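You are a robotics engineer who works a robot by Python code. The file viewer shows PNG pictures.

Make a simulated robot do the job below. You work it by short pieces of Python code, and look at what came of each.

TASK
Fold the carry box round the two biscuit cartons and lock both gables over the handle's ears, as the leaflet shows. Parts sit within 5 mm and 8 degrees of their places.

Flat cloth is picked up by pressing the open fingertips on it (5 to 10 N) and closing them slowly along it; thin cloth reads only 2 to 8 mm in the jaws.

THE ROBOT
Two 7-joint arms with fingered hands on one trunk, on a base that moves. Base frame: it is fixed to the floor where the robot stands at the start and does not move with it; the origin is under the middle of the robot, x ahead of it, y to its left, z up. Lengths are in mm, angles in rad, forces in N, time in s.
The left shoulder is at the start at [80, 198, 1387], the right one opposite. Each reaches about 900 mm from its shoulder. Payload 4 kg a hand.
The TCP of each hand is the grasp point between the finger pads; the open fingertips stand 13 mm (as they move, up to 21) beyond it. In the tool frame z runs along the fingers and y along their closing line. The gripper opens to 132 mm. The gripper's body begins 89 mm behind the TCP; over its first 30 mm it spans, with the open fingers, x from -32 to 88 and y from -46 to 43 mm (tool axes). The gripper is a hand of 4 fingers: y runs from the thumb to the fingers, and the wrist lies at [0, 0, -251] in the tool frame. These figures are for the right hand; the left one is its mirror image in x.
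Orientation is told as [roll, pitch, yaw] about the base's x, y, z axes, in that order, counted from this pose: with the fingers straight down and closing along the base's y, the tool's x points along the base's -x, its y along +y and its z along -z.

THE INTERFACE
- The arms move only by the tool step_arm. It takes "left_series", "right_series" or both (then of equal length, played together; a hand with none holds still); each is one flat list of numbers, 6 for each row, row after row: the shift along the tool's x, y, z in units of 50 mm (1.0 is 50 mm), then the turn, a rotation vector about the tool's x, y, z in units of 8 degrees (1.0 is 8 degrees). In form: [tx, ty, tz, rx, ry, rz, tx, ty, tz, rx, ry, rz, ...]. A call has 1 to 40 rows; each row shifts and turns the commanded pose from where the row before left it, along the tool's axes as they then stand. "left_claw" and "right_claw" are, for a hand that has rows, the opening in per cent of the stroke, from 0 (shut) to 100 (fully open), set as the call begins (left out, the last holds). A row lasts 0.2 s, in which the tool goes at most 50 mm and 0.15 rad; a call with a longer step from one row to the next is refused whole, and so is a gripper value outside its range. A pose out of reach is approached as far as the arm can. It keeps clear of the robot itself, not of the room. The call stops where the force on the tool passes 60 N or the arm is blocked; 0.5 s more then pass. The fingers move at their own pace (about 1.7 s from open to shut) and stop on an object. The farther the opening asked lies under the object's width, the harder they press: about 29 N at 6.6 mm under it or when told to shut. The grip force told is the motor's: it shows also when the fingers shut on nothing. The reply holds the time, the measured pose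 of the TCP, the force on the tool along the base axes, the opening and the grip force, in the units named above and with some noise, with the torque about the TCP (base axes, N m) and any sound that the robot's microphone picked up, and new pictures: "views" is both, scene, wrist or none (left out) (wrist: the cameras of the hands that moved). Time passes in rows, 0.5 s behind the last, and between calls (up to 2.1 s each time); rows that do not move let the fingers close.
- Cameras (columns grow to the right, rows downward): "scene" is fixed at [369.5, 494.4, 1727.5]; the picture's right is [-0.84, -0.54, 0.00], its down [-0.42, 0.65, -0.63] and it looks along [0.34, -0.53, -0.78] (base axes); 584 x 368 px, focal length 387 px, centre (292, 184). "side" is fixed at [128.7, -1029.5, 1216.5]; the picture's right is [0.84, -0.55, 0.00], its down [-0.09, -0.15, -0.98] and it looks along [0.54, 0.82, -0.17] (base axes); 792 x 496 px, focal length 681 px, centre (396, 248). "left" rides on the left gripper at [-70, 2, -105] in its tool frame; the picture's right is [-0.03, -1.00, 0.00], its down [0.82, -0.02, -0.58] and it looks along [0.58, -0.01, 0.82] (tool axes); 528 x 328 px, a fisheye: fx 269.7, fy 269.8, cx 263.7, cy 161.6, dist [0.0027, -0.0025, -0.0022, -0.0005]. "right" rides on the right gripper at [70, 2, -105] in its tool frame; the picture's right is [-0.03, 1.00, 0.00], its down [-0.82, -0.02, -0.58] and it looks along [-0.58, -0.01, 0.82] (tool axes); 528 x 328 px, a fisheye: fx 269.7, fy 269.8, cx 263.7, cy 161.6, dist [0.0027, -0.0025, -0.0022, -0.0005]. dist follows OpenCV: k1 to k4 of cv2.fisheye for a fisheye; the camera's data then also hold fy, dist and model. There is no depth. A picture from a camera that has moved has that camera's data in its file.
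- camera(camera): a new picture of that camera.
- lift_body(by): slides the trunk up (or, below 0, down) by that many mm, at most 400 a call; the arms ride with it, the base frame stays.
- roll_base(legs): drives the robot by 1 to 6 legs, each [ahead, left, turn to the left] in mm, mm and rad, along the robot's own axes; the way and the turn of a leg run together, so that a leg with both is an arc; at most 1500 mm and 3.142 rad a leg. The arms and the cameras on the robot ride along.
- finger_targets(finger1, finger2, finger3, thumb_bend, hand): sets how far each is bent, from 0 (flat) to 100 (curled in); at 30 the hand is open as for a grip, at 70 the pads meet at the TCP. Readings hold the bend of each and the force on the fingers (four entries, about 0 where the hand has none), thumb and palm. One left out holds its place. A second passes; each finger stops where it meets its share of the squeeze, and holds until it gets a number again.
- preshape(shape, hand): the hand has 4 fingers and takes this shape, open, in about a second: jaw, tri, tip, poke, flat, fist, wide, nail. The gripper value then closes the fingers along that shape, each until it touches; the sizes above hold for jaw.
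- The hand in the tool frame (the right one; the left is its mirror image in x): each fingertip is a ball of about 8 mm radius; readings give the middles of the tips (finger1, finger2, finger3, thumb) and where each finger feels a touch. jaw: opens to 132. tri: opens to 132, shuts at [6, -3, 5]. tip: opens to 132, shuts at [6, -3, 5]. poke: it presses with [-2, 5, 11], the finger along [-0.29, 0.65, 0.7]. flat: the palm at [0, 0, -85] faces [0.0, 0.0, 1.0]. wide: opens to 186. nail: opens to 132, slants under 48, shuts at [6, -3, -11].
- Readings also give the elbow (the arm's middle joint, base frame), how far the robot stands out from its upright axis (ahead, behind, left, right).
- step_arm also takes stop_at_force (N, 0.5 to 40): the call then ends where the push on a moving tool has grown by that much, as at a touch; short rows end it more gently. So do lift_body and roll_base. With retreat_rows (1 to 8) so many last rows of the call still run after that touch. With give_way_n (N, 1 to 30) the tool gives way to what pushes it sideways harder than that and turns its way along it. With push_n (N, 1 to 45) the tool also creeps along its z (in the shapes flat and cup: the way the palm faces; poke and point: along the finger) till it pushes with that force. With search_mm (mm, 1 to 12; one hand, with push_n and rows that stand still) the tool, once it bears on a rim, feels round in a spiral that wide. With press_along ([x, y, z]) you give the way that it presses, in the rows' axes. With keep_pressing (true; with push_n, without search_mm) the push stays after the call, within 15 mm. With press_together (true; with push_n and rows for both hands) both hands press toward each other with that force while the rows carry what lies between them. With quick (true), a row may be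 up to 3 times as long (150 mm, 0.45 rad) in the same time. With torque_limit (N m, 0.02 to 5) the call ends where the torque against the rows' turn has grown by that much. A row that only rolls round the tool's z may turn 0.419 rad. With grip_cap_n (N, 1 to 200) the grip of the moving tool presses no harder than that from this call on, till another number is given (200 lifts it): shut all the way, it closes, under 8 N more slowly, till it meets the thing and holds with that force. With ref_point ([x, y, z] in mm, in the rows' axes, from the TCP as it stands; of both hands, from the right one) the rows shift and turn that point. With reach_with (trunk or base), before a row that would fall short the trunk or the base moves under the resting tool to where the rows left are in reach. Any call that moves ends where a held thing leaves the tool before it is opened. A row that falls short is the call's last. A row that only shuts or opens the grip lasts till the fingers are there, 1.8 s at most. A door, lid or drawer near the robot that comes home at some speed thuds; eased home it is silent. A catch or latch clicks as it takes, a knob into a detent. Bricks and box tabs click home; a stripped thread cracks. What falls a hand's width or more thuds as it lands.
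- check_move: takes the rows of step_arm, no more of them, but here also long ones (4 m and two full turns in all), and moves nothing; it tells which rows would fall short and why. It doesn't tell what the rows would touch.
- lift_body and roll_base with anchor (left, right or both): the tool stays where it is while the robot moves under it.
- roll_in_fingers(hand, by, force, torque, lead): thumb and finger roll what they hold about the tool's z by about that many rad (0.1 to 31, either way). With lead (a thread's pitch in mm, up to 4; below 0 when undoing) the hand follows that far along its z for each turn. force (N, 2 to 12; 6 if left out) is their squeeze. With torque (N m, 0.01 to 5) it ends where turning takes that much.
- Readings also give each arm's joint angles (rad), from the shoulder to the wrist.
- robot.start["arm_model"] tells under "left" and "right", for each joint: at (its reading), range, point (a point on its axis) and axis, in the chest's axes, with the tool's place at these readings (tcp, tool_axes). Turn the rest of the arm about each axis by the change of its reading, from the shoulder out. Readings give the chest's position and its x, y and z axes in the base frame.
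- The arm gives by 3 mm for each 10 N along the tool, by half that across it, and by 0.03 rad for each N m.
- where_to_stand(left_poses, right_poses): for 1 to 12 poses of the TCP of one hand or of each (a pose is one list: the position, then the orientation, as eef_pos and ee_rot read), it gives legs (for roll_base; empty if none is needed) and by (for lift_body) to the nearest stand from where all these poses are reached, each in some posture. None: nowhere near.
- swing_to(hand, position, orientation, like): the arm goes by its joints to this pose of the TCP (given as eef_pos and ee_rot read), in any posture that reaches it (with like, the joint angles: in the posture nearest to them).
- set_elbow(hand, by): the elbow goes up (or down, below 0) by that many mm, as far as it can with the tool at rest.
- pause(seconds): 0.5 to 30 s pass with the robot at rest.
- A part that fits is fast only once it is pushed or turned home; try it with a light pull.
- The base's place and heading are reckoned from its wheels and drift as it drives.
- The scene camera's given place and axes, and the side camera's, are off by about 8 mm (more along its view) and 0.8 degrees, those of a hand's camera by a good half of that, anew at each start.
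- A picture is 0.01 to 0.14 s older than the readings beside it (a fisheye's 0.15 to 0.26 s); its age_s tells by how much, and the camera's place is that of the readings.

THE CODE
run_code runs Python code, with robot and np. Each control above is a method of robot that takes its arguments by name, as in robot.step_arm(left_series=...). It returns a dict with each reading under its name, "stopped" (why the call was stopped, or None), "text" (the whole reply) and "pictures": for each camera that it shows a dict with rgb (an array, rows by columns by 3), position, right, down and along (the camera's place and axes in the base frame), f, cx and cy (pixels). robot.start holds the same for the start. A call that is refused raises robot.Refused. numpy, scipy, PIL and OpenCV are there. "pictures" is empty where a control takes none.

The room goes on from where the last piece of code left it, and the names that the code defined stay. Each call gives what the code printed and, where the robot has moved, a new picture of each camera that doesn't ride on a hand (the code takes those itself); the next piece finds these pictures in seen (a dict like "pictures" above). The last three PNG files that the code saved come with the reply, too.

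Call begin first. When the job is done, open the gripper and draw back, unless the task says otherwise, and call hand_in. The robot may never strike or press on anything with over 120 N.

Request:
begin()

```text
The code runs in /workdir/runs/start0.
time_s: 0.0
left_eef_pos: [356.8, 151.4, 986.4]
left_ee_rot: [-0.002, 0.0, 0.0]
left_wrist_force: [0.4, 0.1, -0.1]
left_torque: [0.0, -0.02, 0.01]
left_gripper_width: 131.8
left_grasp_force: 0.0
left_shape: jaw
left_bend: [30.0, 30.0, 30.0, 30.0]
left_finger forces: [0.1, 0.1, 0.0, 0.0, 0.0, 0.0]
left_fingertips: [[-17.9, 74.0, 4.9], [18.3, 73.3, 4.3], [17.9, -74.2, 5.7], [-17.9, -73.6, 4.8]]
left_joint angles: [-0.161, -0.901, 1.428, 1.436, 2.098, 2.574, -2.454]
left_elbow: [63.7, 203.1, 1154.8]
right_eef_pos: [357.3, -151.8, 1046.6]
right_ee_rot: [0.001, -0.003, 0.0]
right_wrist_force: [-0.3, 0.4, 0.2]
right_torque: [0.03, 0.0, 0.03]
right_gripper_width: 131.9
right_grasp_force: 0.1
right_shape: jaw
right_bend: [30.0, 30.0, 30.0, 30.0]
right_finger forces: [0.1, 0.0, 0.1, 0.0, 0.0, 0.0]
right_fingertips: [[18.3, 73.7, 5.0], [-18.2, 74.1, 5.1], [-18.0, -73.1, 5.0], [18.5, -74.1, 5.7]]
right_joint angles: [-0.161, -0.986, 1.66, 1.391, 1.847, 2.861, 0.436]
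right_elbow: [71.0, -198.6, 1186.3]
trunk travel left (down, up): [-796.0, 44.0]
robot x, y, heading: [-1.6, 1.1, 0.003]
stands out: [452.0, 275.0, 279.0, 281.0]
chest position: [1.4, 0.8, 1385.5]
chest axes: [[1.0, 0.0, -0.0008], [0.0, 1.0, 0.0], [0.0008, 0.0, 1.0]]
at 0 s; pictures: scene, side
```

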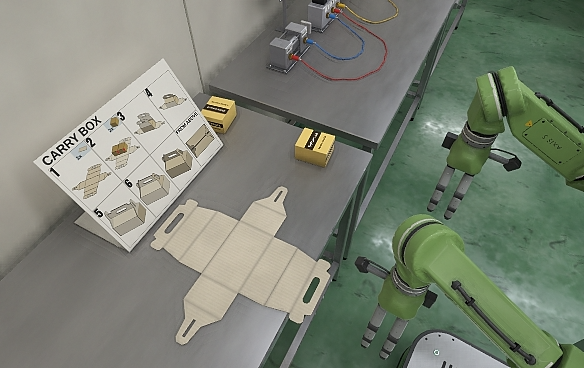

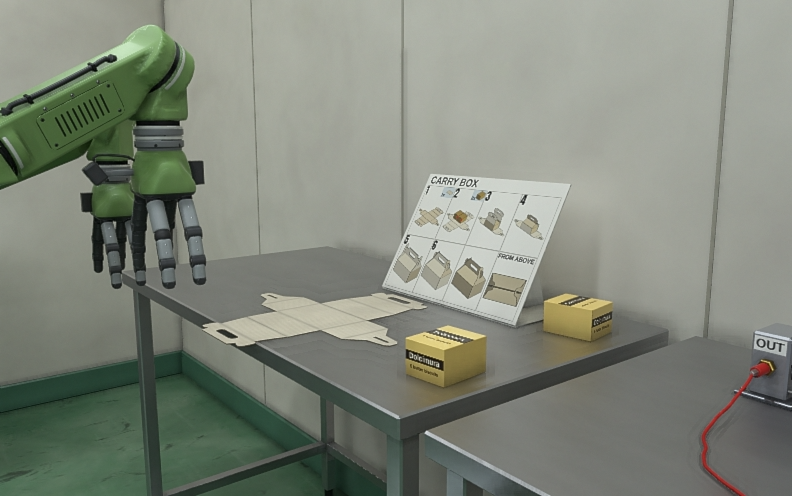

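```python
from PIL import Image
import cv2
print(robot.start.keys())
def save(p,name,scale=2,crop=None):
    im=Image.fromarray(p['rgb'] if isinstance(p,dict) else p)
    if crop: im=im.crop(crop)
    im=im.resize((int(im.width*scale),int(im.height*scale)),Image.LANCZOS)
    im.save(name)
P=robot.start['pictures']
for k,v in P.items(): print(k,{a:b for a,b in v.items() if a!='rgb'})
save(P['side'],'a.png',5,(370,160,590,340))
save(P['scene'],'b.png',4,(20,40,350,360))
print(robot.start['arm_model'])
r=robot.camera(camera='left'); print(r.keys()); save(r['pictures']['left'],'c.png',2)
print({a:b for a,b in r['pictures']['left'].items() if a!='rgb'})
```

```text
dict_keys(['stopped', 'text', 'time_s', 'left_eef_pos', 'left_ee_rot', 'left_wrist_force', 'left_torque', 'left_gripper_width', 'left_grasp_force', 'left_shape', 'left_bend', 'left_finger forces', 'left_fingertips', 'left_joint angles', 'left_elbow', 'right_eef_pos', 'right_ee_rot', 'right_wrist_force', 'right_torque', 'right_gripper_width', 'right_grasp_force', 'right_shape', 'right_bend', 'right_finger forces', 'right_fingertips', 'right_joint angles', 'right_elbow', 'trunk travel left (down, up)', 'robot x, y, heading', 'stands out', 'chest position', 'chest axes', 'pictures', 'arm_model'])
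scene {'position': array([ 369.5,  494.4, 1727.5]), 'right': array([-0.8386, -0.5447,  0.    ]), 'down': array([-0.4241,  0.653 , -0.6274]), 'along': array([ 0.3418, -0.5262, -0.7787]), 'f': 387.3, 'cx': 292.0, 'cy': 184.0, 'age_s': 0.088}
right {'position': array([ 287.4, -149.9, 1151.1]), 'right': array([0.0248, 0.9997, 0.0017]), 'down': array([ 0.814 , -0.0212,  0.5805]), 'along': array([ 0.5803, -0.013 , -0.8144]), 'f': 269.7, 'cx': 263.7, 'cy': 161.6, 'fy': 269.8, 'dist': array([ 0.0027, -0.0025, -0.0022, -0.0005]), 'model': 'fisheye', 'age_s': 0.151}
left {'position': array([ 427. ,  153.5, 1091.2]), 'right': array([ 0.0249, -0.9997, -0.0011]), 'down': array([-0.8156, -0.021 ,  0.5782]), 'along': array([-0.578 , -0.0134, -0.8159]), 'f': 269.7, 'cx': 263.7, 'cy': 161.6, 'fy': 269.8, 'dist': array([ 0.0027, -0.0025, -0.0022, -0.0005]), 'model': 'fisheye', 'age_s': 0.189}
side {'position': array([  128.7, -1029.5,  1216.5]), 'right': array([ 0.8374, -0.5466,  0.    ]), 'down': array([-0.0948, -0.1453, -0.9848]), 'along': array([ 0.5383,  0.8247, -0.1735]), 'f': 681.4, 'cx': 396.0, 'cy': 248.0, 'age_s': 0.103}
{'left': {'at': [-0.16022, -0.89972, 1.42698, 1.43641, 2.09841, 2.57471, -2.45393], 'range': [[-1.8675, 1.8675], [-1.15192, 2.16421], [-0.45379, 1.65806], [0.03491, 2.56563], [-2.86234, 2.86234], [-2.86234, 2.86234], [-3.00197, 3.00197]], 'point': [[78.8, 197.5, 100.2], [78.9, 197.5, 0.2], [-50.9, 218.5, -104.3], [63.4, 200.1, -231.2], [166.1, 183.5, -227.1], [355.2, 152.9, -147.5], [355.3, 152.9, -217.5]], 'axis': [[-0.0008, 0.0, 1.0], [-0.1596, -0.9872, -0.0001], [-0.1596, -0.9872, -0.0001], [-0.1596, -0.9872, -0.0001], [-0.9117, 0.1475, -0.3835], [-0.6697, 0.5498, 0.4992], [-0.0012, 0.0003, 1.0]], 'slides': [False, False, False, False, False, False, False], 'tcp':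 [355.5, 152.8, -398.9], 'tool_axes': [[-1.0, 0.0001, -0.0012], [0.0001, 1.0, -0.0003], [0.0012, -0.0003, -1.0]]}, 'right': {'at': [-0.16144, -0.98594, 1.65998, 1.3912, 1.84673, 2.8599, 0.4372], 'range': [[-1.8675, 1.8675], [-1.15192, 2.16421], [-0.45379, 1.65806], [0.03491, 2.56563], [-2.86234, 2.86234], [-2.86234, 2.86234], [-3.00197, 3.00197]], 'point': [[78.8, -197.5, 100.3], [78.9, -197.5, 0.2], [-59.2, -220.0, -92.6], [72.1, -198.7, -201.2], [173.8, -182.1, -186.5], [354.0, -152.7, -87.9], [354.4, -152.7, -157.9]], 'axis': [[0.0008, 0.0, -1.0], [0.1607, -0.987, 0.0001], [0.1607, -0.987, 0.0001], [0.1607, -0.987, 0.0001], [0.8684, 0.1415, 0.4753], [0.7873, 0.3671, -0.4954], [0.0059, 0.0005, -1.0]], 'slides': [False, False, False, False, False, False, False], 'tcp': [355.5, -152.6, -339.3], 'tool_axes': [[-1.0, -0.0003, -0.0059], [-0.0003, 1.0, 0.0005], [0.0059, 0.0005, -1.0]]}}
dict_keys(['stopped', 'text', 'taken', 'pictures'])
{'position': array([ 427. ,  153.5, 1091.2]), 'right': array([ 0.0249, -0.9997, -0.0011]), 'down': array([-0.8156, -0.021 ,  0.5782]), 'along': array([-0.578 , -0.0134, -0.8159]), 'f': 269.7, 'cx': 263.7, 'cy': 161.6, 'fy': 269.8, 'dist': array([ 0.0027, -0.0025, -0.0022, -0.0005]), 'model': 'fisheye', 'age_s': 0.189}
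at 0 s; pictures: a.png, b.png, c.png
```

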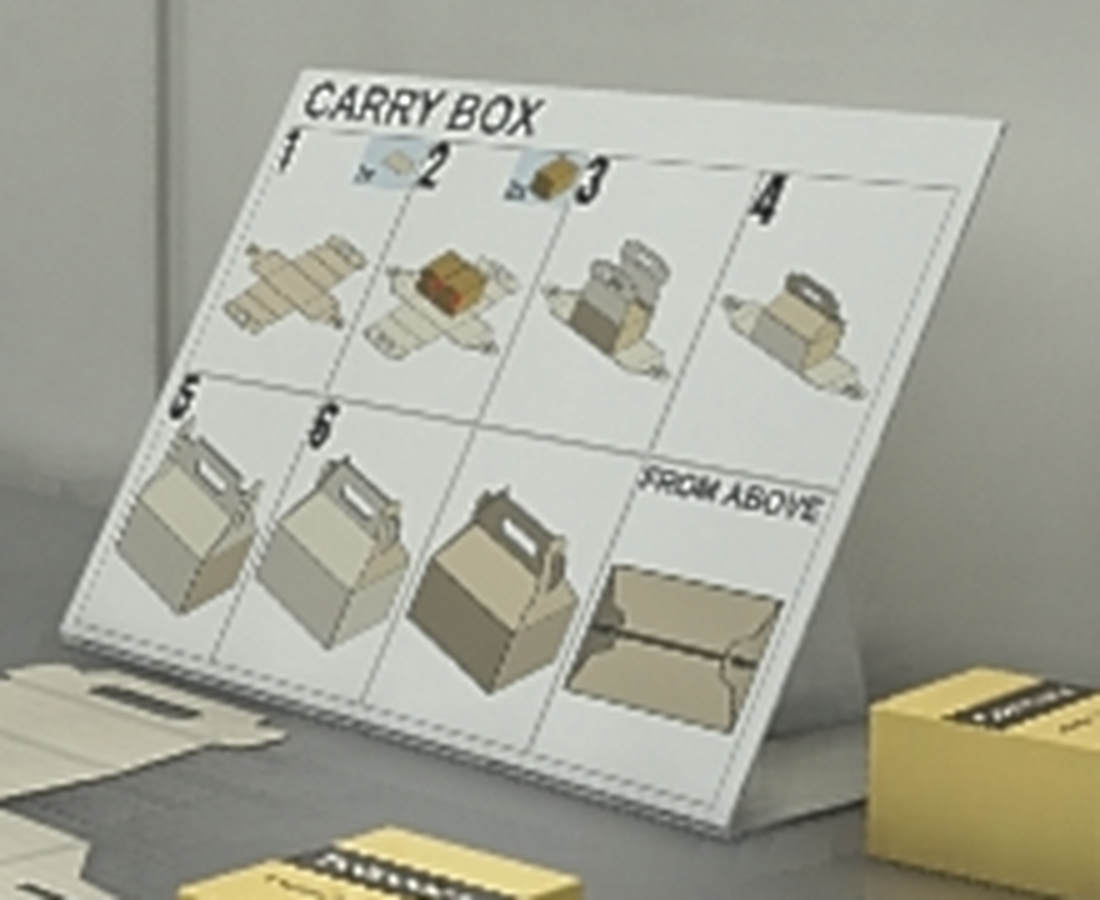

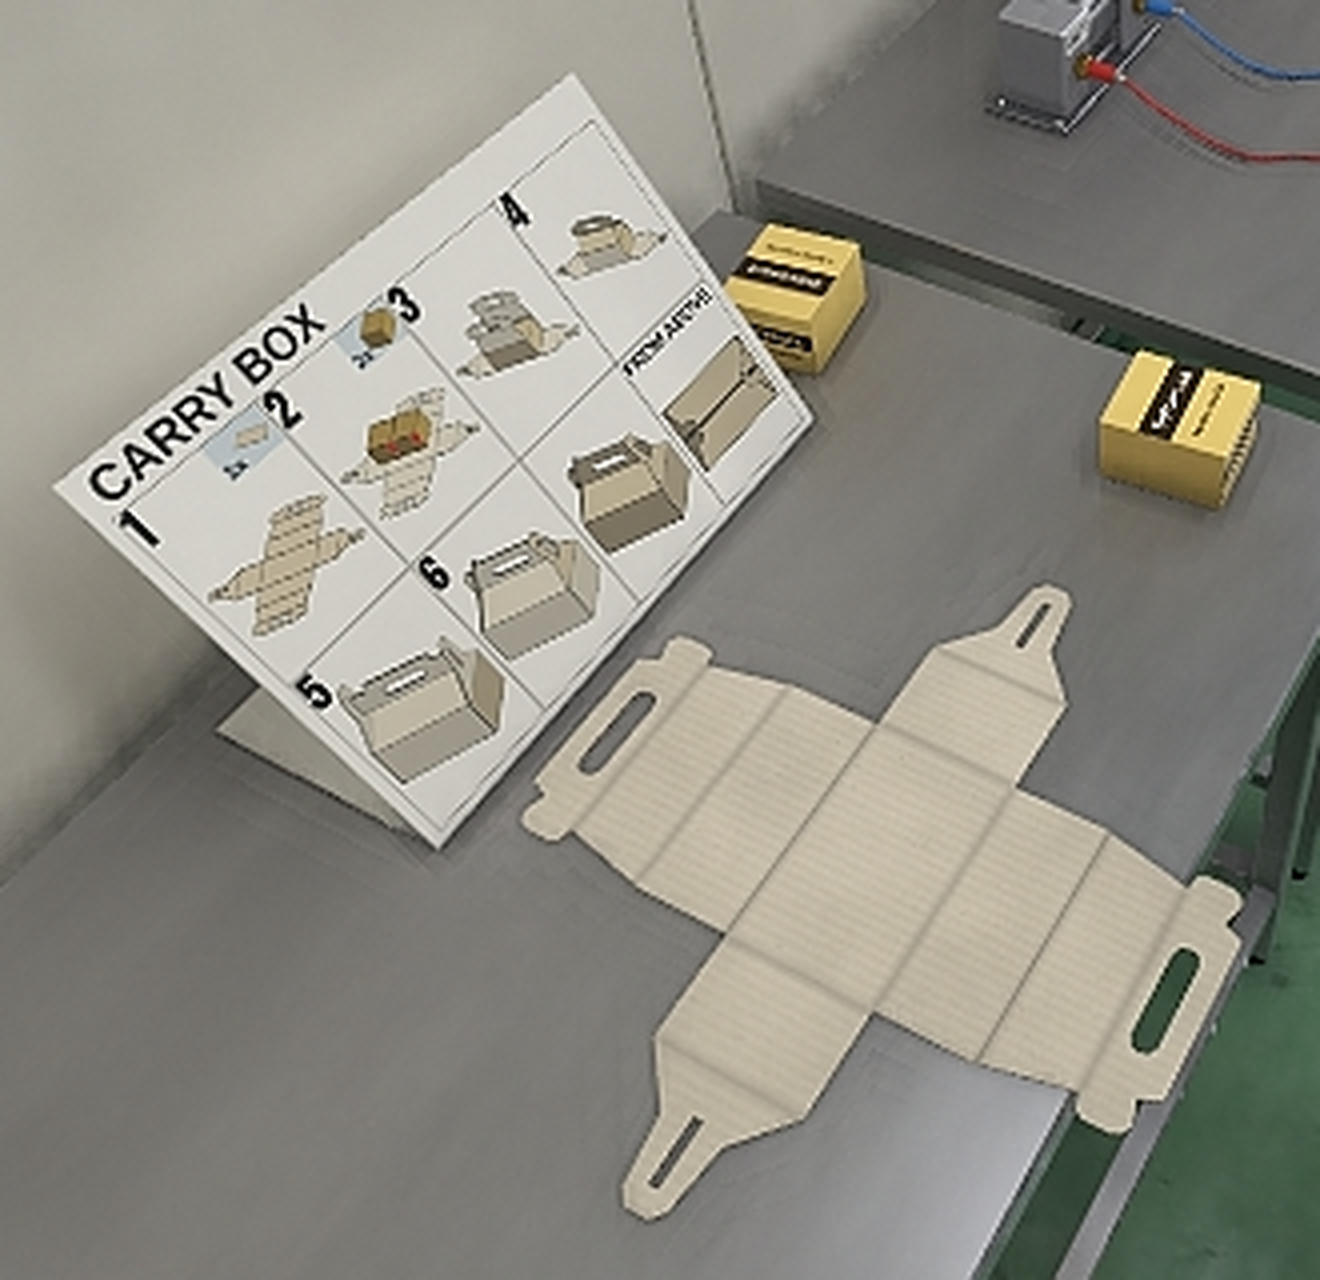

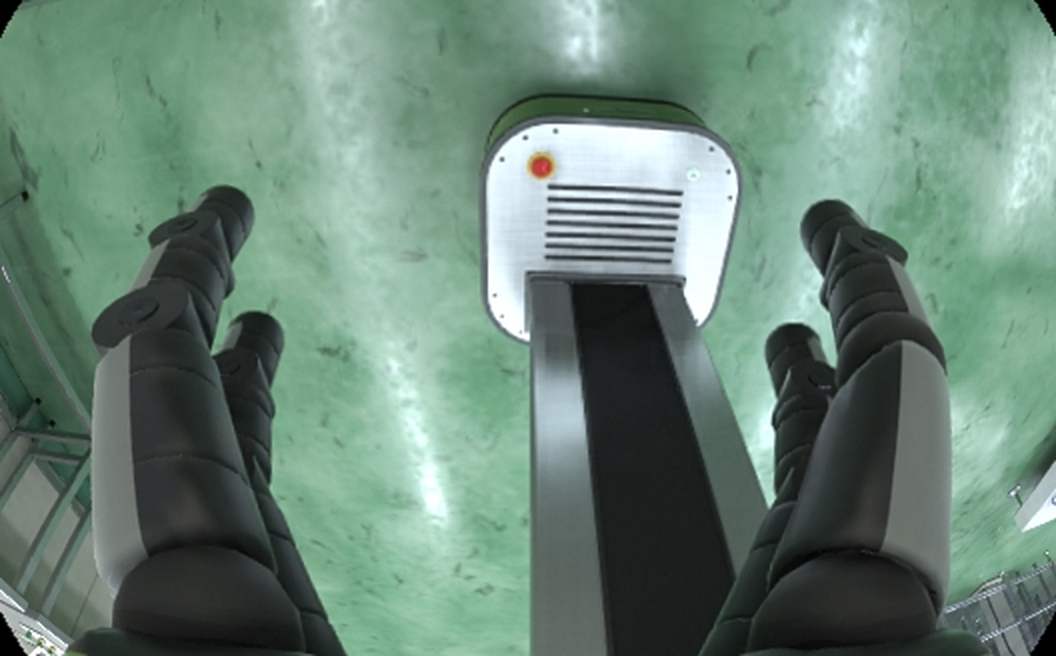

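```python
from scipy.spatial.transform import Rotation as Rot
def ray(p,u,v):
    if p.get('model')=='fisheye':
        x=(u-p['cx'])/p['f']; y=(v-p['cy'])/p['fy']; td=np.hypot(x,y); th=td; k=p['dist']
        for _ in range(10):
            th=td/(1+k[0]*th**2+k[1]*th**4+k[2]*th**6+k[3]*th**8)
        s=np.sin(th)/td if td>1e-9 else 1
        d=p['right']*x*s+p['down']*y*s+p['along']*np.cos(th)
    else:
        d=p['right']*(u-p['cx'])/p['f']+p['down']*(v-p['cy'])/p['f']+p['along']
    return np.array(p['position'],float),d/np.linalg.norm(d)
def proj(p,X):
    X=np.atleast_2d(np.array(X,float))-p['position']
    x=X@p['right'];y=X@p['down'];z=X@p['along']
    if p.get('model')=='fisheye':
        r=np.hypot(x,y)+1e-12; th=np.arctan2(r,z);k=p['dist']
        td=th*(1+k[0]*th**2+k[1]*th**4+k[2]*th**6+k[3]*th**8)
        return np.c_[p['cx']+p['f']*td*x/r,p['cy']+p['fy']*td*y/r]
    return np.c_[p['cx']+p['f']*x/z,p['cy']+p['f']*y/z]
def onz(p,u,v,z):
    o,d=ray(p,u,v); return o+d*(z-o[2])/d[2]
def tri(*obs):
    A=np.zeros((3,3));b=np.zeros(3);rs=[]
    for p,u,v in obs:
        o,d=ray(p,u,v);M=np.eye(3)-np.outer(d,d);A+=M;b+=M@o;rs.append((o,M))
    X=np.linalg.solve(A,b)
    return X,[round(float(np.linalg.norm(M@(X-o))),1) for o,M in rs]
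np.set_printoptions(precision=1,suppress=True)
sc=P['scene'];sd=P['side']
save(sd,'a.png',4,(190,250,500,440))
save(sd,'b.png',4,(380,250,690,460))
```

```text
at 0 s; pictures: a.png, b.png
```

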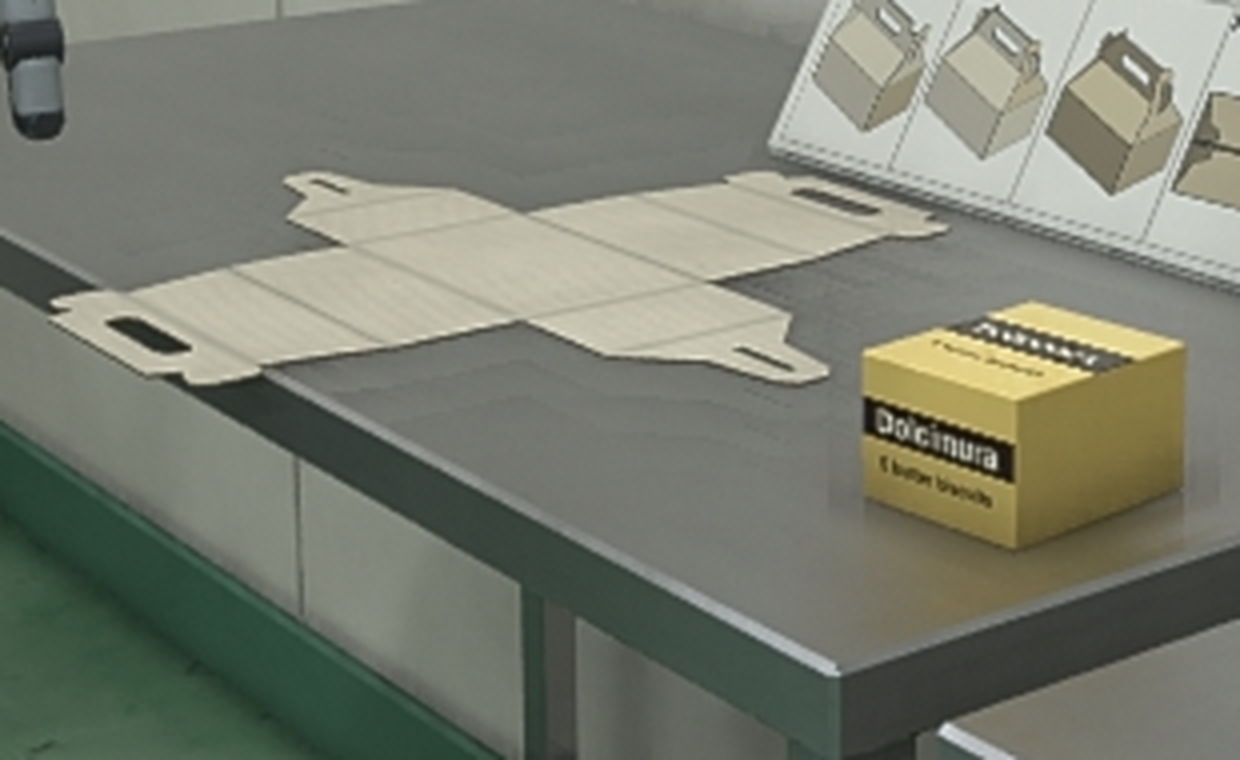

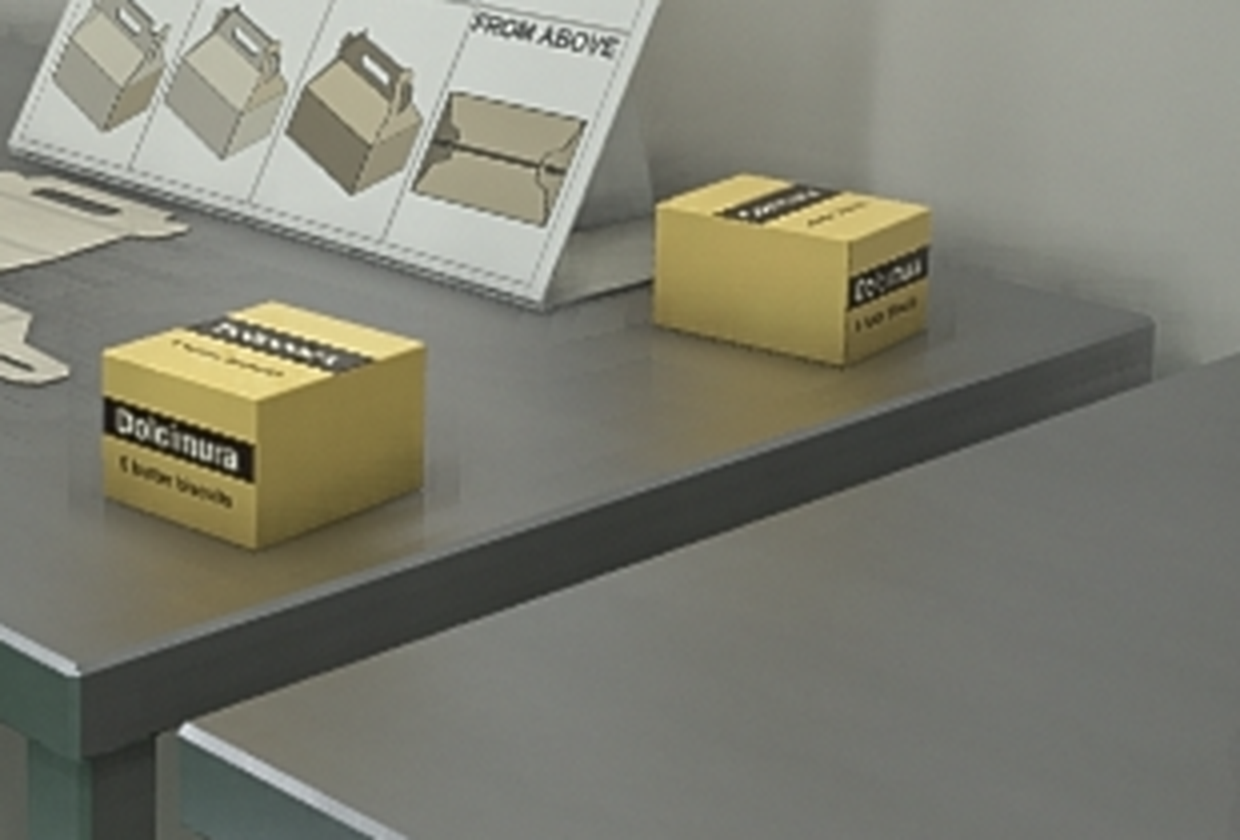

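```python
S=lambda x,y:(sc,20+x/4-.5,40+y/4-.5)
D=lambda x,y:(sd,190+x/4-.5,250+y/4-.5)
E=lambda x,y:(sd,380+x/4-.5,250+y/4-.5)
pts={'floor far right':(S(877,722),D(707,283)),'floor near right':(S(1018,787),D(522,321)),'floor near left':(S(874,1014),D(350,245)),'floor far left':(S(725,934),D(527,213)),
'near eave R':(S(1108,832),D(388,346)),'near eave L':(S(979,1060),D(232,268)),
'far eave R':(S(792,685),D(810,260)),'far eave L':(S(640,882),D(645,193)),
'tip R':(S(1055,585),D(815,381)),'tip L':(S(640,1218),D(298,175)),
'leaf bl':(S(440,848),E(8,152)),'leaf br':(S(815,420),E(545,308)),
'c1 top near left':(S(1220,452),E(103,352)),'c1 top near right':(S(1261,384),E(258,400)),'c1 top far right':(S(1140,351),E(426,345)),'c1 top far left':(S(1099,421),E(272,302)),
'c2 a':(S(812,320),E(656,203)),'c2 b':(S(857,240),E(848,241)),'c2 c':(S(770,222),E(932,207)),
'table corner':((sc,371,153),E(78,672)),
}
for k,v in pts.items(): print(k,*tri(*v))
print(tri((sc,161.5+1,58),(sd,571,184)),tri((sc,33,161.5),(sd,430,174)))
```

```text
floor far right [798.2  89.  847.6] [9.7, 9.7]
floor near right [690.3  78.  847.6] [8.8, 8.8]
floor near left [676.3 250.7 845.5] [6.4, 6.4]
floor far left [784.1 260.6 846. ] [7.1, 7.1]
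near eave R [621.8  74.2 848.1] [9.6, 9.6]
near eave L [607.7 239.4 845.9] [6.1, 6.1]
far eave R [864.9  97.7 848.1] [10.6, 10.6]
far eave L [855.5 261.9 845.8] [4.5, 4.5]
tip R [760.  -71.6 849.6] [12.2, 12.2]
tip L [713.  412.4 844.1] [5.4, 5.4]
leaf bl [974.  315.8 846.3] [9.0, 9.0]
leaf br [1013.  -106.3  850.2] [10.2, 10.2]
c1 top near left [ 700.6 -199.1  907.7] [13.5, 13.5]
c1 top near right [ 712.5 -278.3  907.3] [11.2, 11.2]
c1 top far right [ 808.  -258.9  907.2] [11.2, 11.2]
c1 top far left [ 793.9 -179.8  906.8] [11.1, 11.1]
c2 a [1040.9 -148.8  907.8] [10.8, 10.8]
c2 b [1068.6 -240.7  908.4] [13.2, 13.2]
c2 c [1145.8 -221.8  907.9] [11.6, 11.6]
table corner [ 604.1 -328.5  847.9] [13.1, 13.1]
(array([1164.9,  -87.5, 1115.1]), [9.7, 9.7]) (array([1125.3,  333.4, 1111.7]), [9.0, 9.0])
at 0 s; pictures: none, as the robot has not moved
```

```python
R0=np.diag([-1.,1,-1])
def rpy2R(r): return Rot.from_euler('xyz',r).as_matrix()@R0
def R2rpy(R): return Rot.from_matrix(R@R0.T).as_euler('xyz')
last={'r':robot.start}
def upd(r):
    last['r']=r; return r
def pose(h,r=None):
    r=r or last['r']; return np.array(r[h+'_eef_pos'],float),rpy2R(r[h+'_ee_rot'])
def rows_between(p0,Ra,p1,Rb,n):
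    rv=Rot.from_matrix(Ra.T@Rb).as_rotvec()/n; dp=(p1-p0)/n; R=Ra.copy(); out=[]
    dR=Rot.from_rotvec(rv).as_matrix()
    for i in range(n):
        out+=list(R.T@dp/50)+list(rv/np.radians(8)); R=R@dR
    return [float(x) for x in out]
def nrows(p0,Ra,p1,Rb,v=40,w=0.13):
    return max(1,int(np.ceil(max(np.linalg.norm(p1-p0)/v,np.linalg.norm(Rot.from_matrix(Ra.T@Rb).as_rotvec())/w))))
print(robot.where_to_stand(right_poses=[[1095,-185,880,0,0,0.25-1.57]])['text'])
print(robot.where_to_stand(right_poses=[[1095,-185,880,0,0,0.25]])['text'])
print(robot.where_to_stand(right_poses=[[750,-230,880,0,0,0.2],[740,130,880,0,0,0.09],[740,210,880,0,0,0.09]])['text'])
r=robot.camera(camera='right'); save(r['pictures']['right'],'c.png',2)
```

```text
legs: [[300.0, -150.0, 0.0], [0.0, 0.0, 1.047]]
by: -200.0
legs: [[300.0, -150.0, 0.0], [0.0, 0.0, 1.047]]
by: -200.0
legs: [[225.0, 150.0, 0.0]]
by: -200.0
at 0 s; pictures: scene, side, c.png
```

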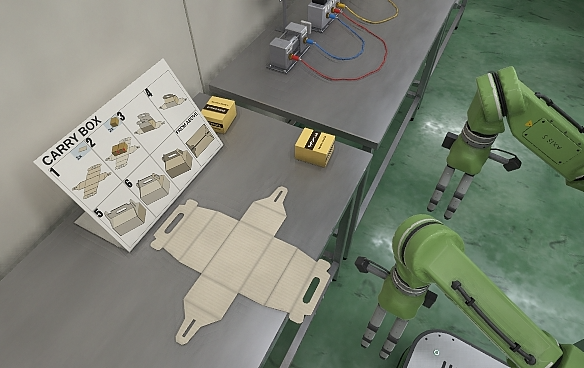

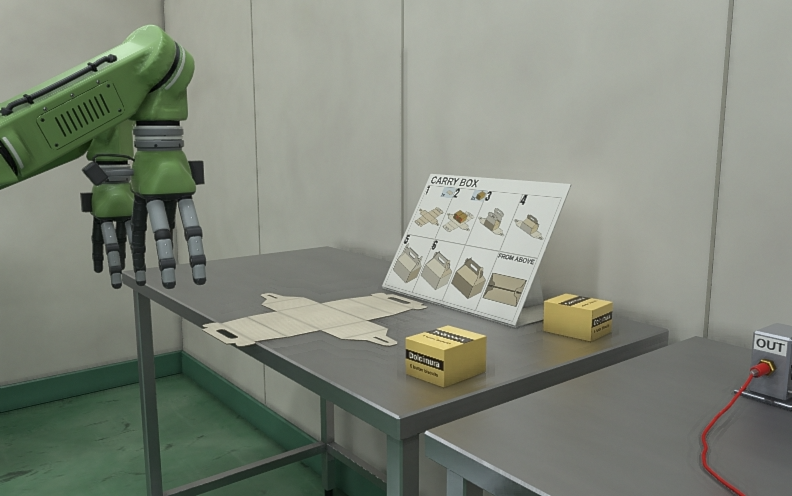

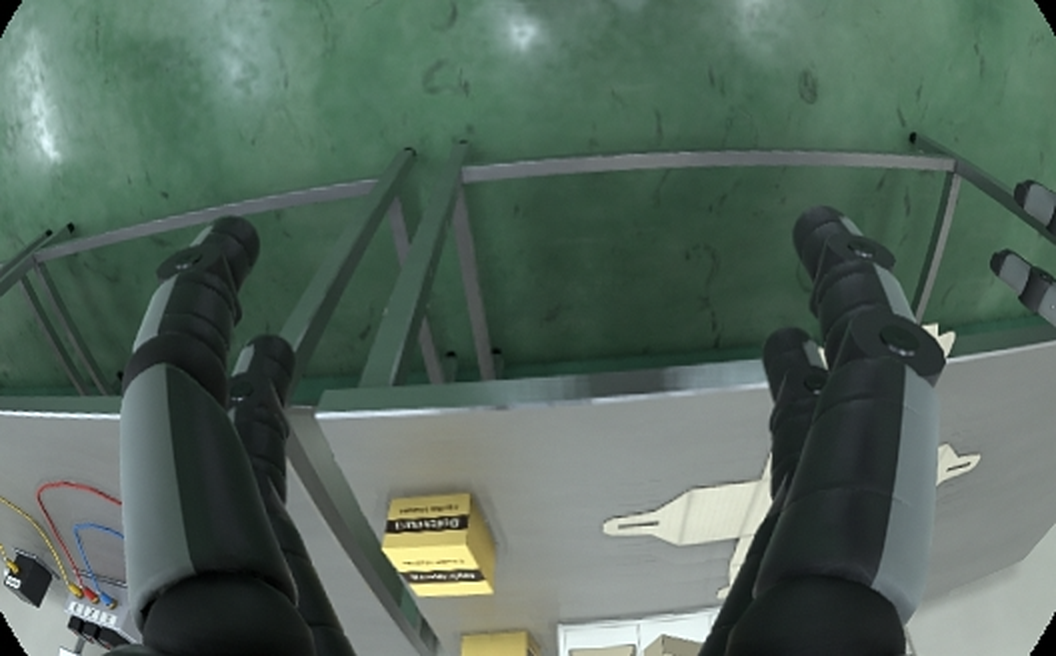

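```python
r=upd(robot.roll_base(legs=[[220,125,0],[0,0,0.087]]))
print(r['text'])
```

```text
time_s: 2.9
left_eef_pos: [565.4, 308.7, 986.6]
left_ee_rot: [0.0, 0.002, 0.085]
left_wrist_force: [-0.7, -1.0, -0.5]
left_torque: [0.02, 0.01, -0.01]
left_gripper_width: 131.8
left_grasp_force: 0.1
left_shape: jaw
left_bend: [30.0, 30.0, 30.0, 30.0]
left_finger forces: [0.1, 0.0, 0.1, 0.1, 0.0, 0.0]
left_fingertips: [[-17.9, 74.0, 4.9], [18.3, 73.3, 4.3], [17.9, -74.2, 5.7], [-17.9, -73.6, 4.8]]
left_joint angles: [-0.161, -0.899, 1.428, 1.435, 2.098, 2.576, -2.454]
left_elbow: [270.5, 333.2, 1155.0]
right_eef_pos: [588.8, 4.0, 1046.2]
right_ee_rot: [-0.002, -0.002, 0.085]
right_wrist_force: [0.3, 0.0, 0.1]
right_torque: [0.03, -0.03, 0.0]
right_gripper_width: 131.9
right_grasp_force: 0.3
right_shape: jaw
right_bend: [30.0, 30.0, 30.0, 30.0]
right_finger forces: [0.0, 0.0, 0.0, 0.0, 0.0, 0.0]
right_fingertips: [[18.3, 73.7, 5.0], [-18.2, 74.1, 5.1], [-18.0, -73.1, 5.0], [18.5, -74.1, 5.7]]
right_joint angles: [-0.161, -0.986, 1.66, 1.389, 1.847, 2.861, 0.436]
right_elbow: [309.4, -65.5, 1185.2]
trunk travel left (down, up): [-796.0, 44.0]
robot x, y, heading: [221.7, 126.8, 0.086]
stands out: [452.0, 275.0, 279.0, 280.0]
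chest position: [222.3, 127.6, 1386.3]
chest axes: [[0.9964, 0.0842, -0.0009], [-0.0842, 0.9964, -0.0002], [0.0009, 0.0002, 1.0]]
at 3 s; pictures: scene, side
```

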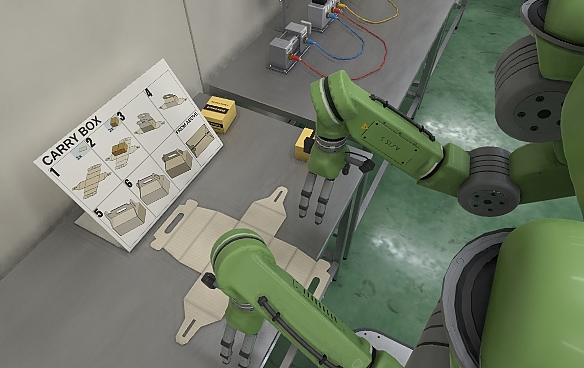

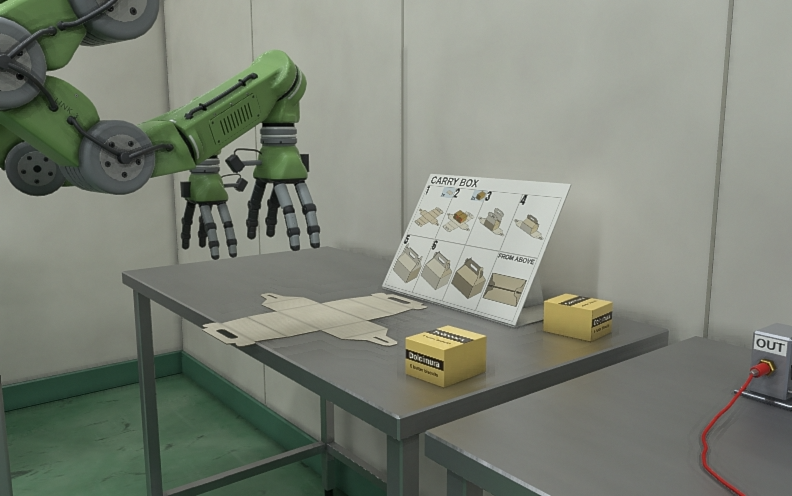

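```python
def Rz(a): return Rot.from_euler('z',a).as_matrix()
def Ry(a): return Rot.from_euler('y',a).as_matrix()
def Rx(a): return Rot.from_euler('x',a).as_matrix()
def brief(r,hs=('left','right')):
    s=f"t={r['time_s']} stopped={r['stopped']}"
    for h in hs:
        s+=f"\n {h}: p={np.round(r[h+'_eef_pos'],1).tolist()} rot={r[h+'_ee_rot']} F={r[h+'_wrist_force']} w={r[h+'_gripper_width']} g={r[h+'_grasp_force']} ff={r[h+'_finger forces']}"
    known=('time_s','left_','right_','trunk travel','robot x','stands out','chest')
    ex=[l for l in r['text'].split('\n') if not l.startswith(known)]
    ex+=[l for l in r['text'].split('\n') if 'touch' in l and l not in ex]
    if ex: s+='\n  '+' | '.join(ex)
    print(s)
def path_rows(h,wps,v=40,w=0.13,start=None):
    p0,Ra=start or pose(h); out=[]
    for p1,Rb in wps:
        p1=np.array(p1,float) if p1 is not None else p0; Rb=Ra if Rb is None else Rb
        out+=rows_between(p0,Ra,p1,Rb,nrows(p0,Ra,p1,Rb,v,w)); p0,Ra=p1,Rb
    return out
def chk(h,wps,**k):
    t=robot.check_move(**{h+'_series':path_rows(h,wps,v=300,w=0.6)})['text']; print(t); return t
def mv(h,p=None,R=None,wps=None,v=40,w=0.13,claw=None,quiet=False,**k):
    rows=path_rows(h,wps or [(p,R)],v,w)
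    for i in range(0,len(rows),240):
        a={h+'_series':rows[i:i+240]}
        if claw is not None: a[h+'_claw']=claw
        r=upd(robot.step_arm(**a,**k))
        if r['stopped']: break
    if not quiet: brief(r,(h,))
    return r
def cam(h,name=None,scale=2,rot=True):
    p=robot.camera(camera=h)['pictures'][h]
    if name: save(p['rgb'][::-1,::-1] if (rot and h in('left','right')) else p,name,scale)
    return p
Rl=Rz(0.087)@Ry(-np.radians(25))@R0
print(Rl[:,2])
chk('right',[((900,95,1060),Rl)])
```

```text
[ 0.4  0.  -0.9]
every row is in reach
right fingertips at the last pose, as now bent (base frame): [[879.0, 168.0, 1049.0], [912.0, 171.0, 1065.0], [924.0, 23.0, 1064.0], [892.0, 20.0, 1049.0]]
at 3 s; pictures: scene, side
```

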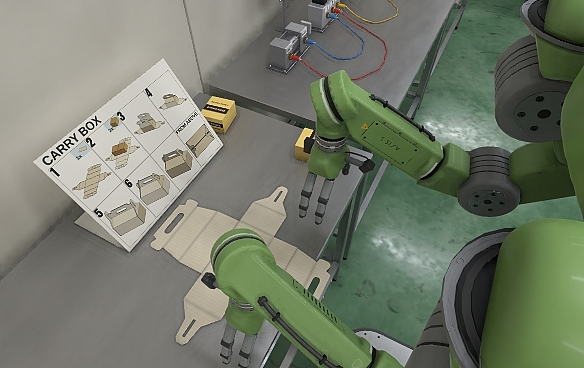

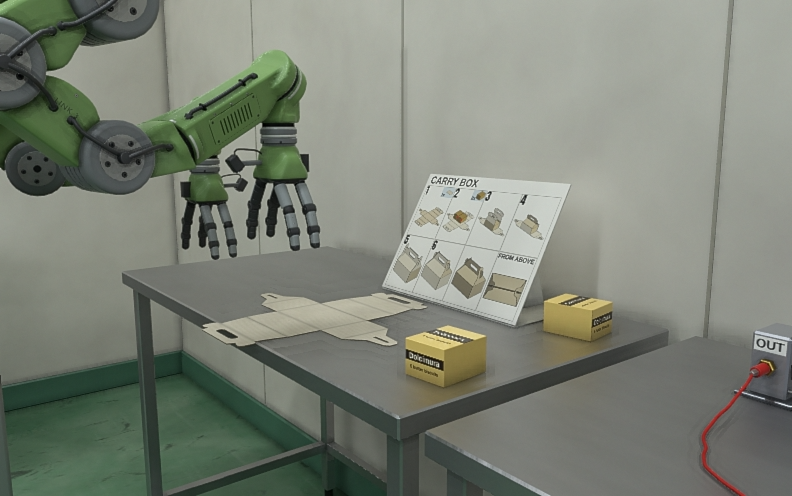

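```python
mv('right',(920,100,1050),Rl)
pl1=cam('right','a.png',2.5)
mv('right',(1000,160,1080),Rl)
pl2=cam('right','b.png',2.5)
mv('right',(1010,50,1080),Rl)
pl3=cam('right','c.png',2.5)
```

```text
t=5.9 stopped=None
 right: p=[921.1, 99.7, 1050.5] rot=[0.003, -0.439, 0.086] F=[-0.7, 0.4, -0.8] w=131.9 g=0.0 ff=[0.0, 0.0, 0.0, 0.0, 0.0, 0.0]
  right joints allow a turn about the tool's z of: [1.92, -4.189]
t=7.1 stopped=None
 right: p=[998.3, 160.7, 1081.2] rot=[0.002, -0.437, 0.086] F=[0.5, 0.1, -0.3] w=131.9 g=0.0 ff=[0.1, 0.1, 0.0, 0.0, 0.0, 0.0]
  right joints allow a turn about the tool's z of: [1.571, -4.363]
t=8.8 stopped=None
 right: p=[1008.4, 48.4, 1079.9] rot=[0.002, -0.434, 0.088] F=[-0.3, 0.0, -0.4] w=131.9 g=0.1 ff=[0.1, 0.0, 0.0, 0.0, 0.0, 0.0]
  right joints allow a turn about the tool's z of: [1.92, -4.189]
at 9 s; pictures: scene, side, a.png, b.png, c.png
```

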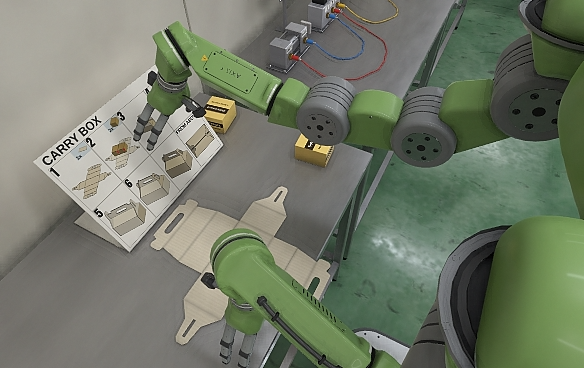

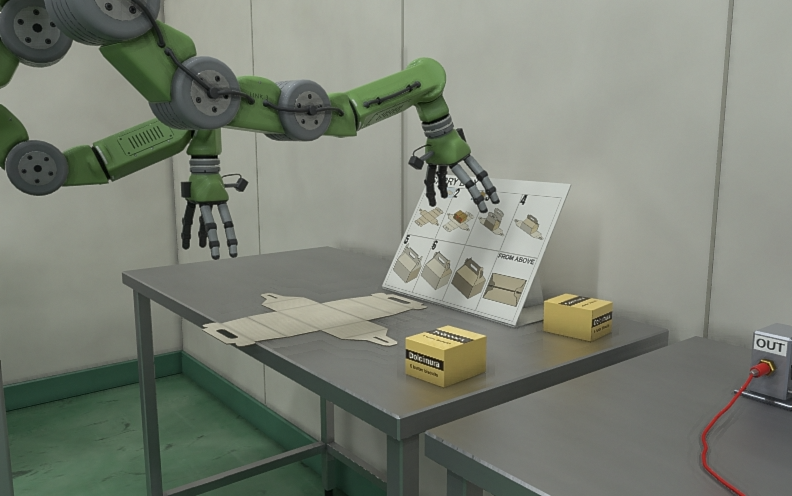

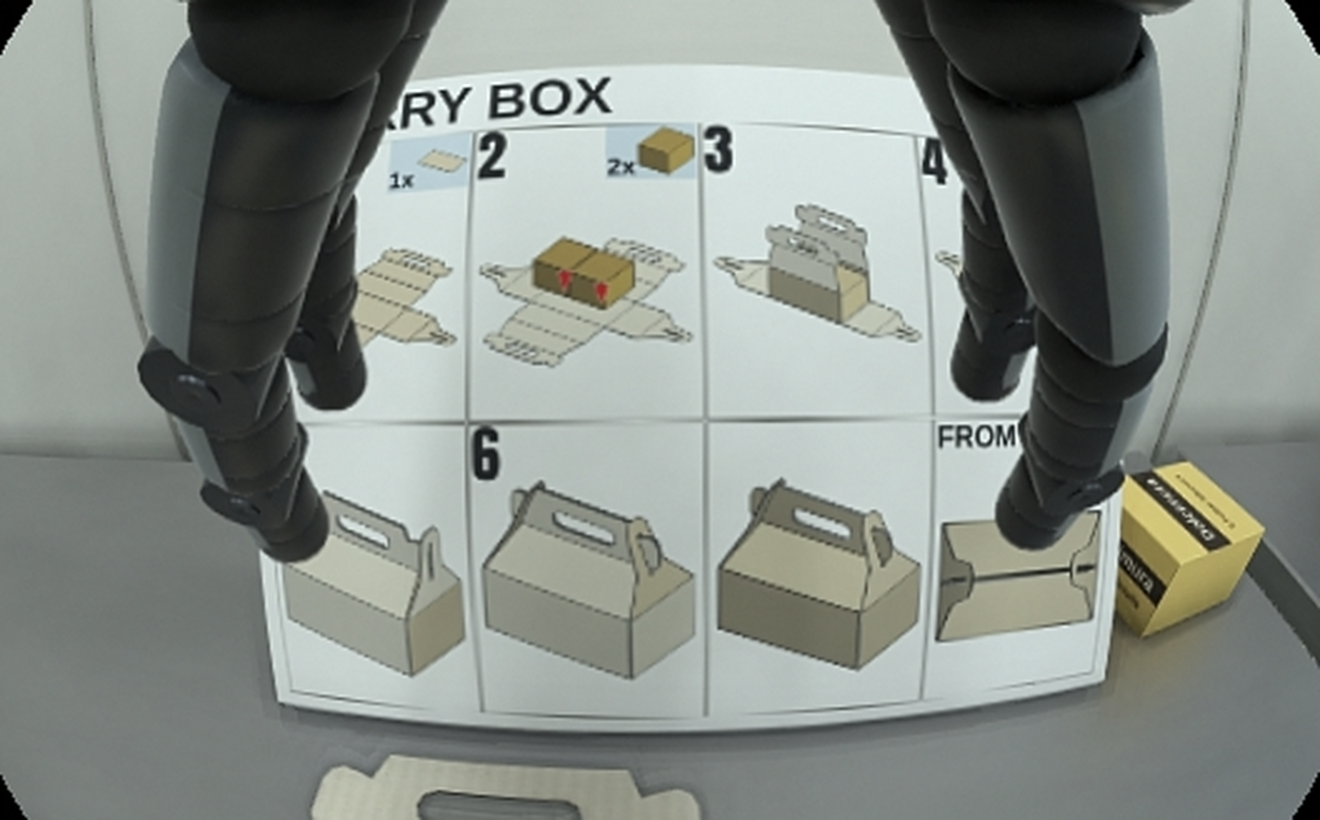

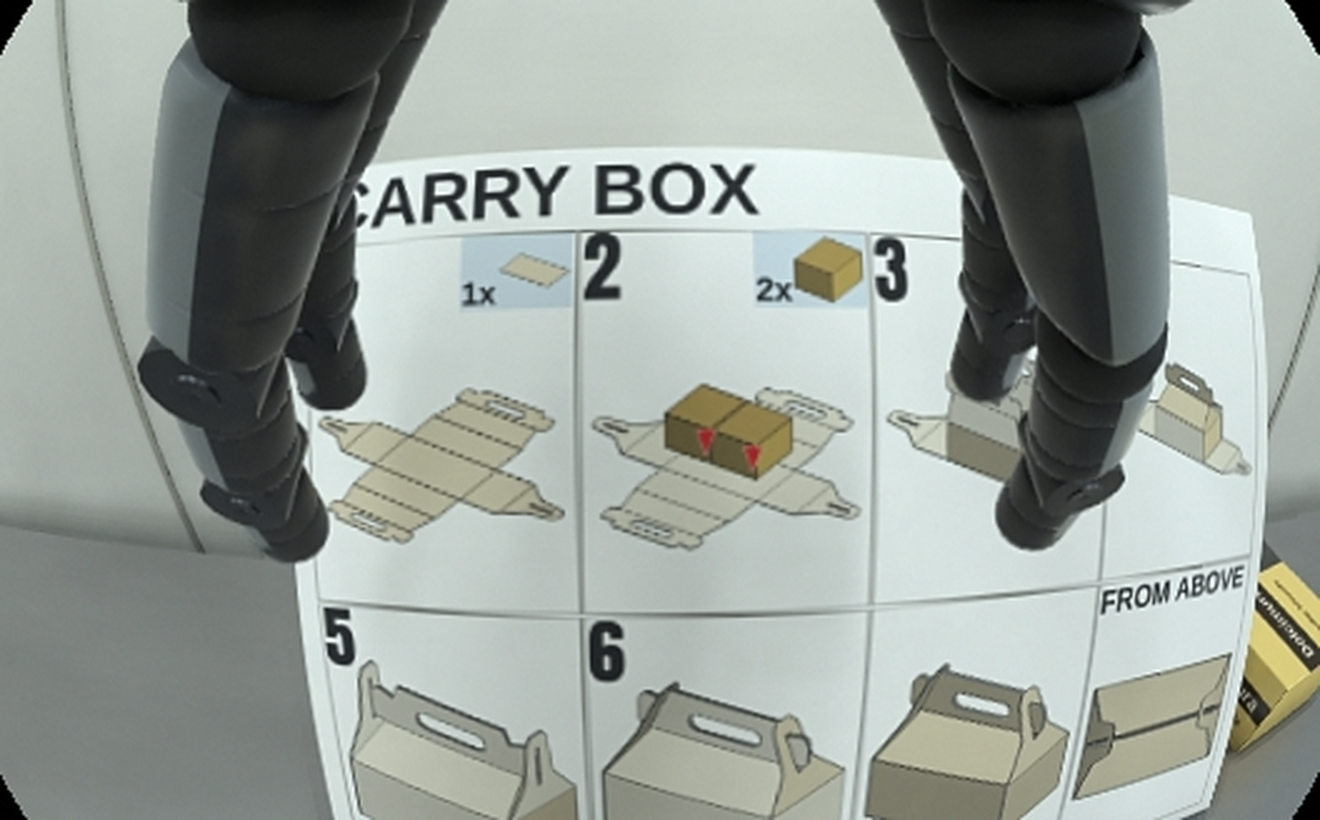

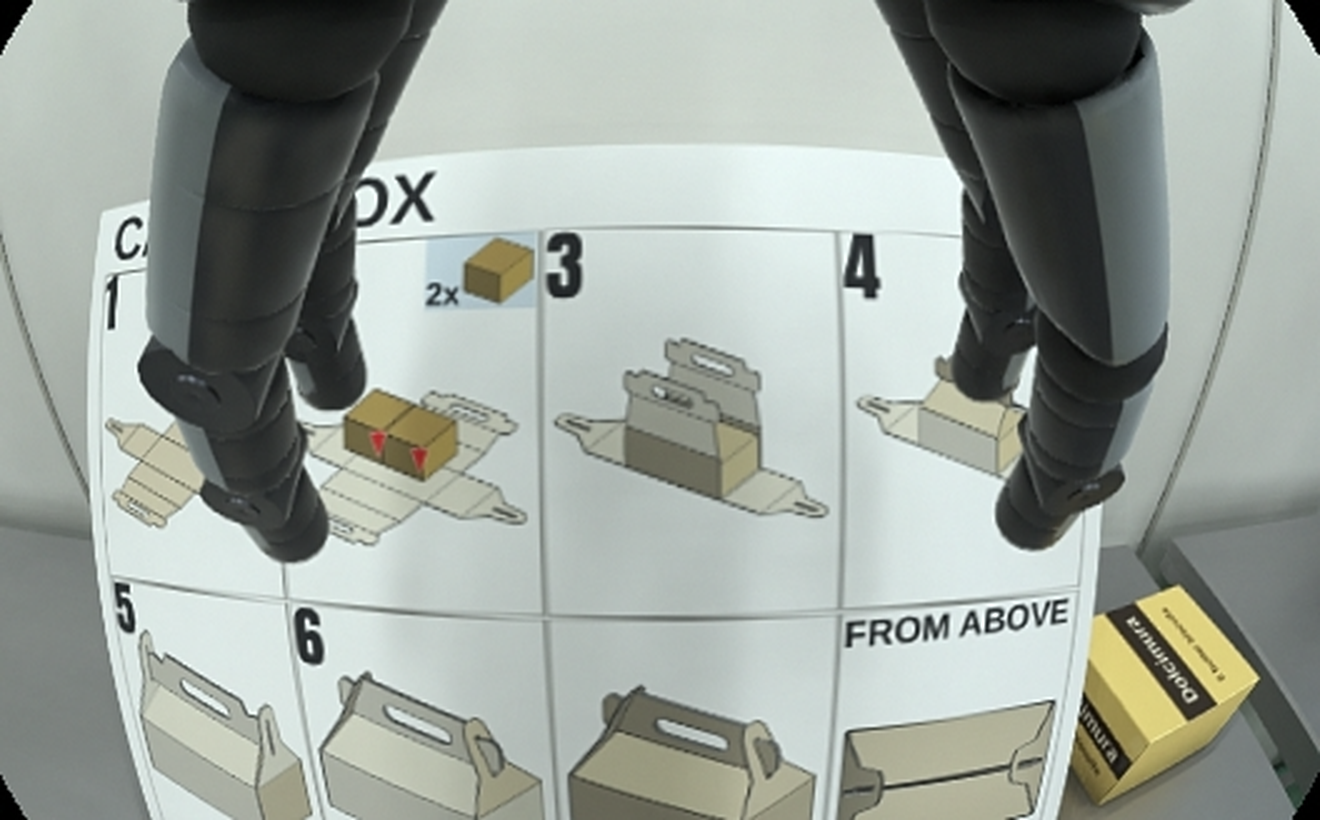

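```python
mv('right',(950,50,1040),Rl)
mv('right',(950,210,985),Rl)
pl1=cam('right','a.png',2.5)
mv('right',(962,110,985),Rl)
pl2=cam('right','b.png',2.5)
mv('right',(970,10,985),Rl)
pl3=cam('right','c.png',2.5)
```

```text
t=9.8 stopped=None
 right: p=[951.4, 52.0, 1039.7] rot=[0.003, -0.436, 0.085] F=[0.1, 0.7, 0.3] w=131.9 g=0.1 ff=[0.1, 0.0, 0.0, 0.0, 0.0, 0.0]
  right joints allow a turn about the tool's z of: [1.92, -4.189]
t=11.8 stopped=None
 right: p=[952.3, 208.8, 984.6] rot=[-0.009, -0.438, 0.088] F=[0.3, -0.5, 0.7] w=131.9 g=0.2 ff=[0.0, 0.0, 0.0, 0.0, 0.0, 0.0]
  right joints allow a turn about the tool's z of: [1.396, -4.538]
t=13.6 stopped=None
 right: p=[961.7, 109.9, 985.6] rot=[0.0, -0.435, 0.087] F=[-0.5, 0.7, 0.5] w=131.9 g=0.0 ff=[0.0, 0.0, 0.0, 0.1, 0.1, 0.1]
  right joints allow a turn about the tool's z of: [1.745, -4.363]
t=14.7 stopped=None
 right: p=[969.8, 10.7, 984.9] rot=[0.002, -0.435, 0.087] F=[1.3, -0.8, 0.8] w=131.9 g=0.1 ff=[0.0, 0.0, 0.0, 0.0, 0.0, 0.1]
  right joints allow a turn about the tool's z of: [1.92, -4.189]
at 15 s; pictures: scene, side, a.png, b.png, c.png
```

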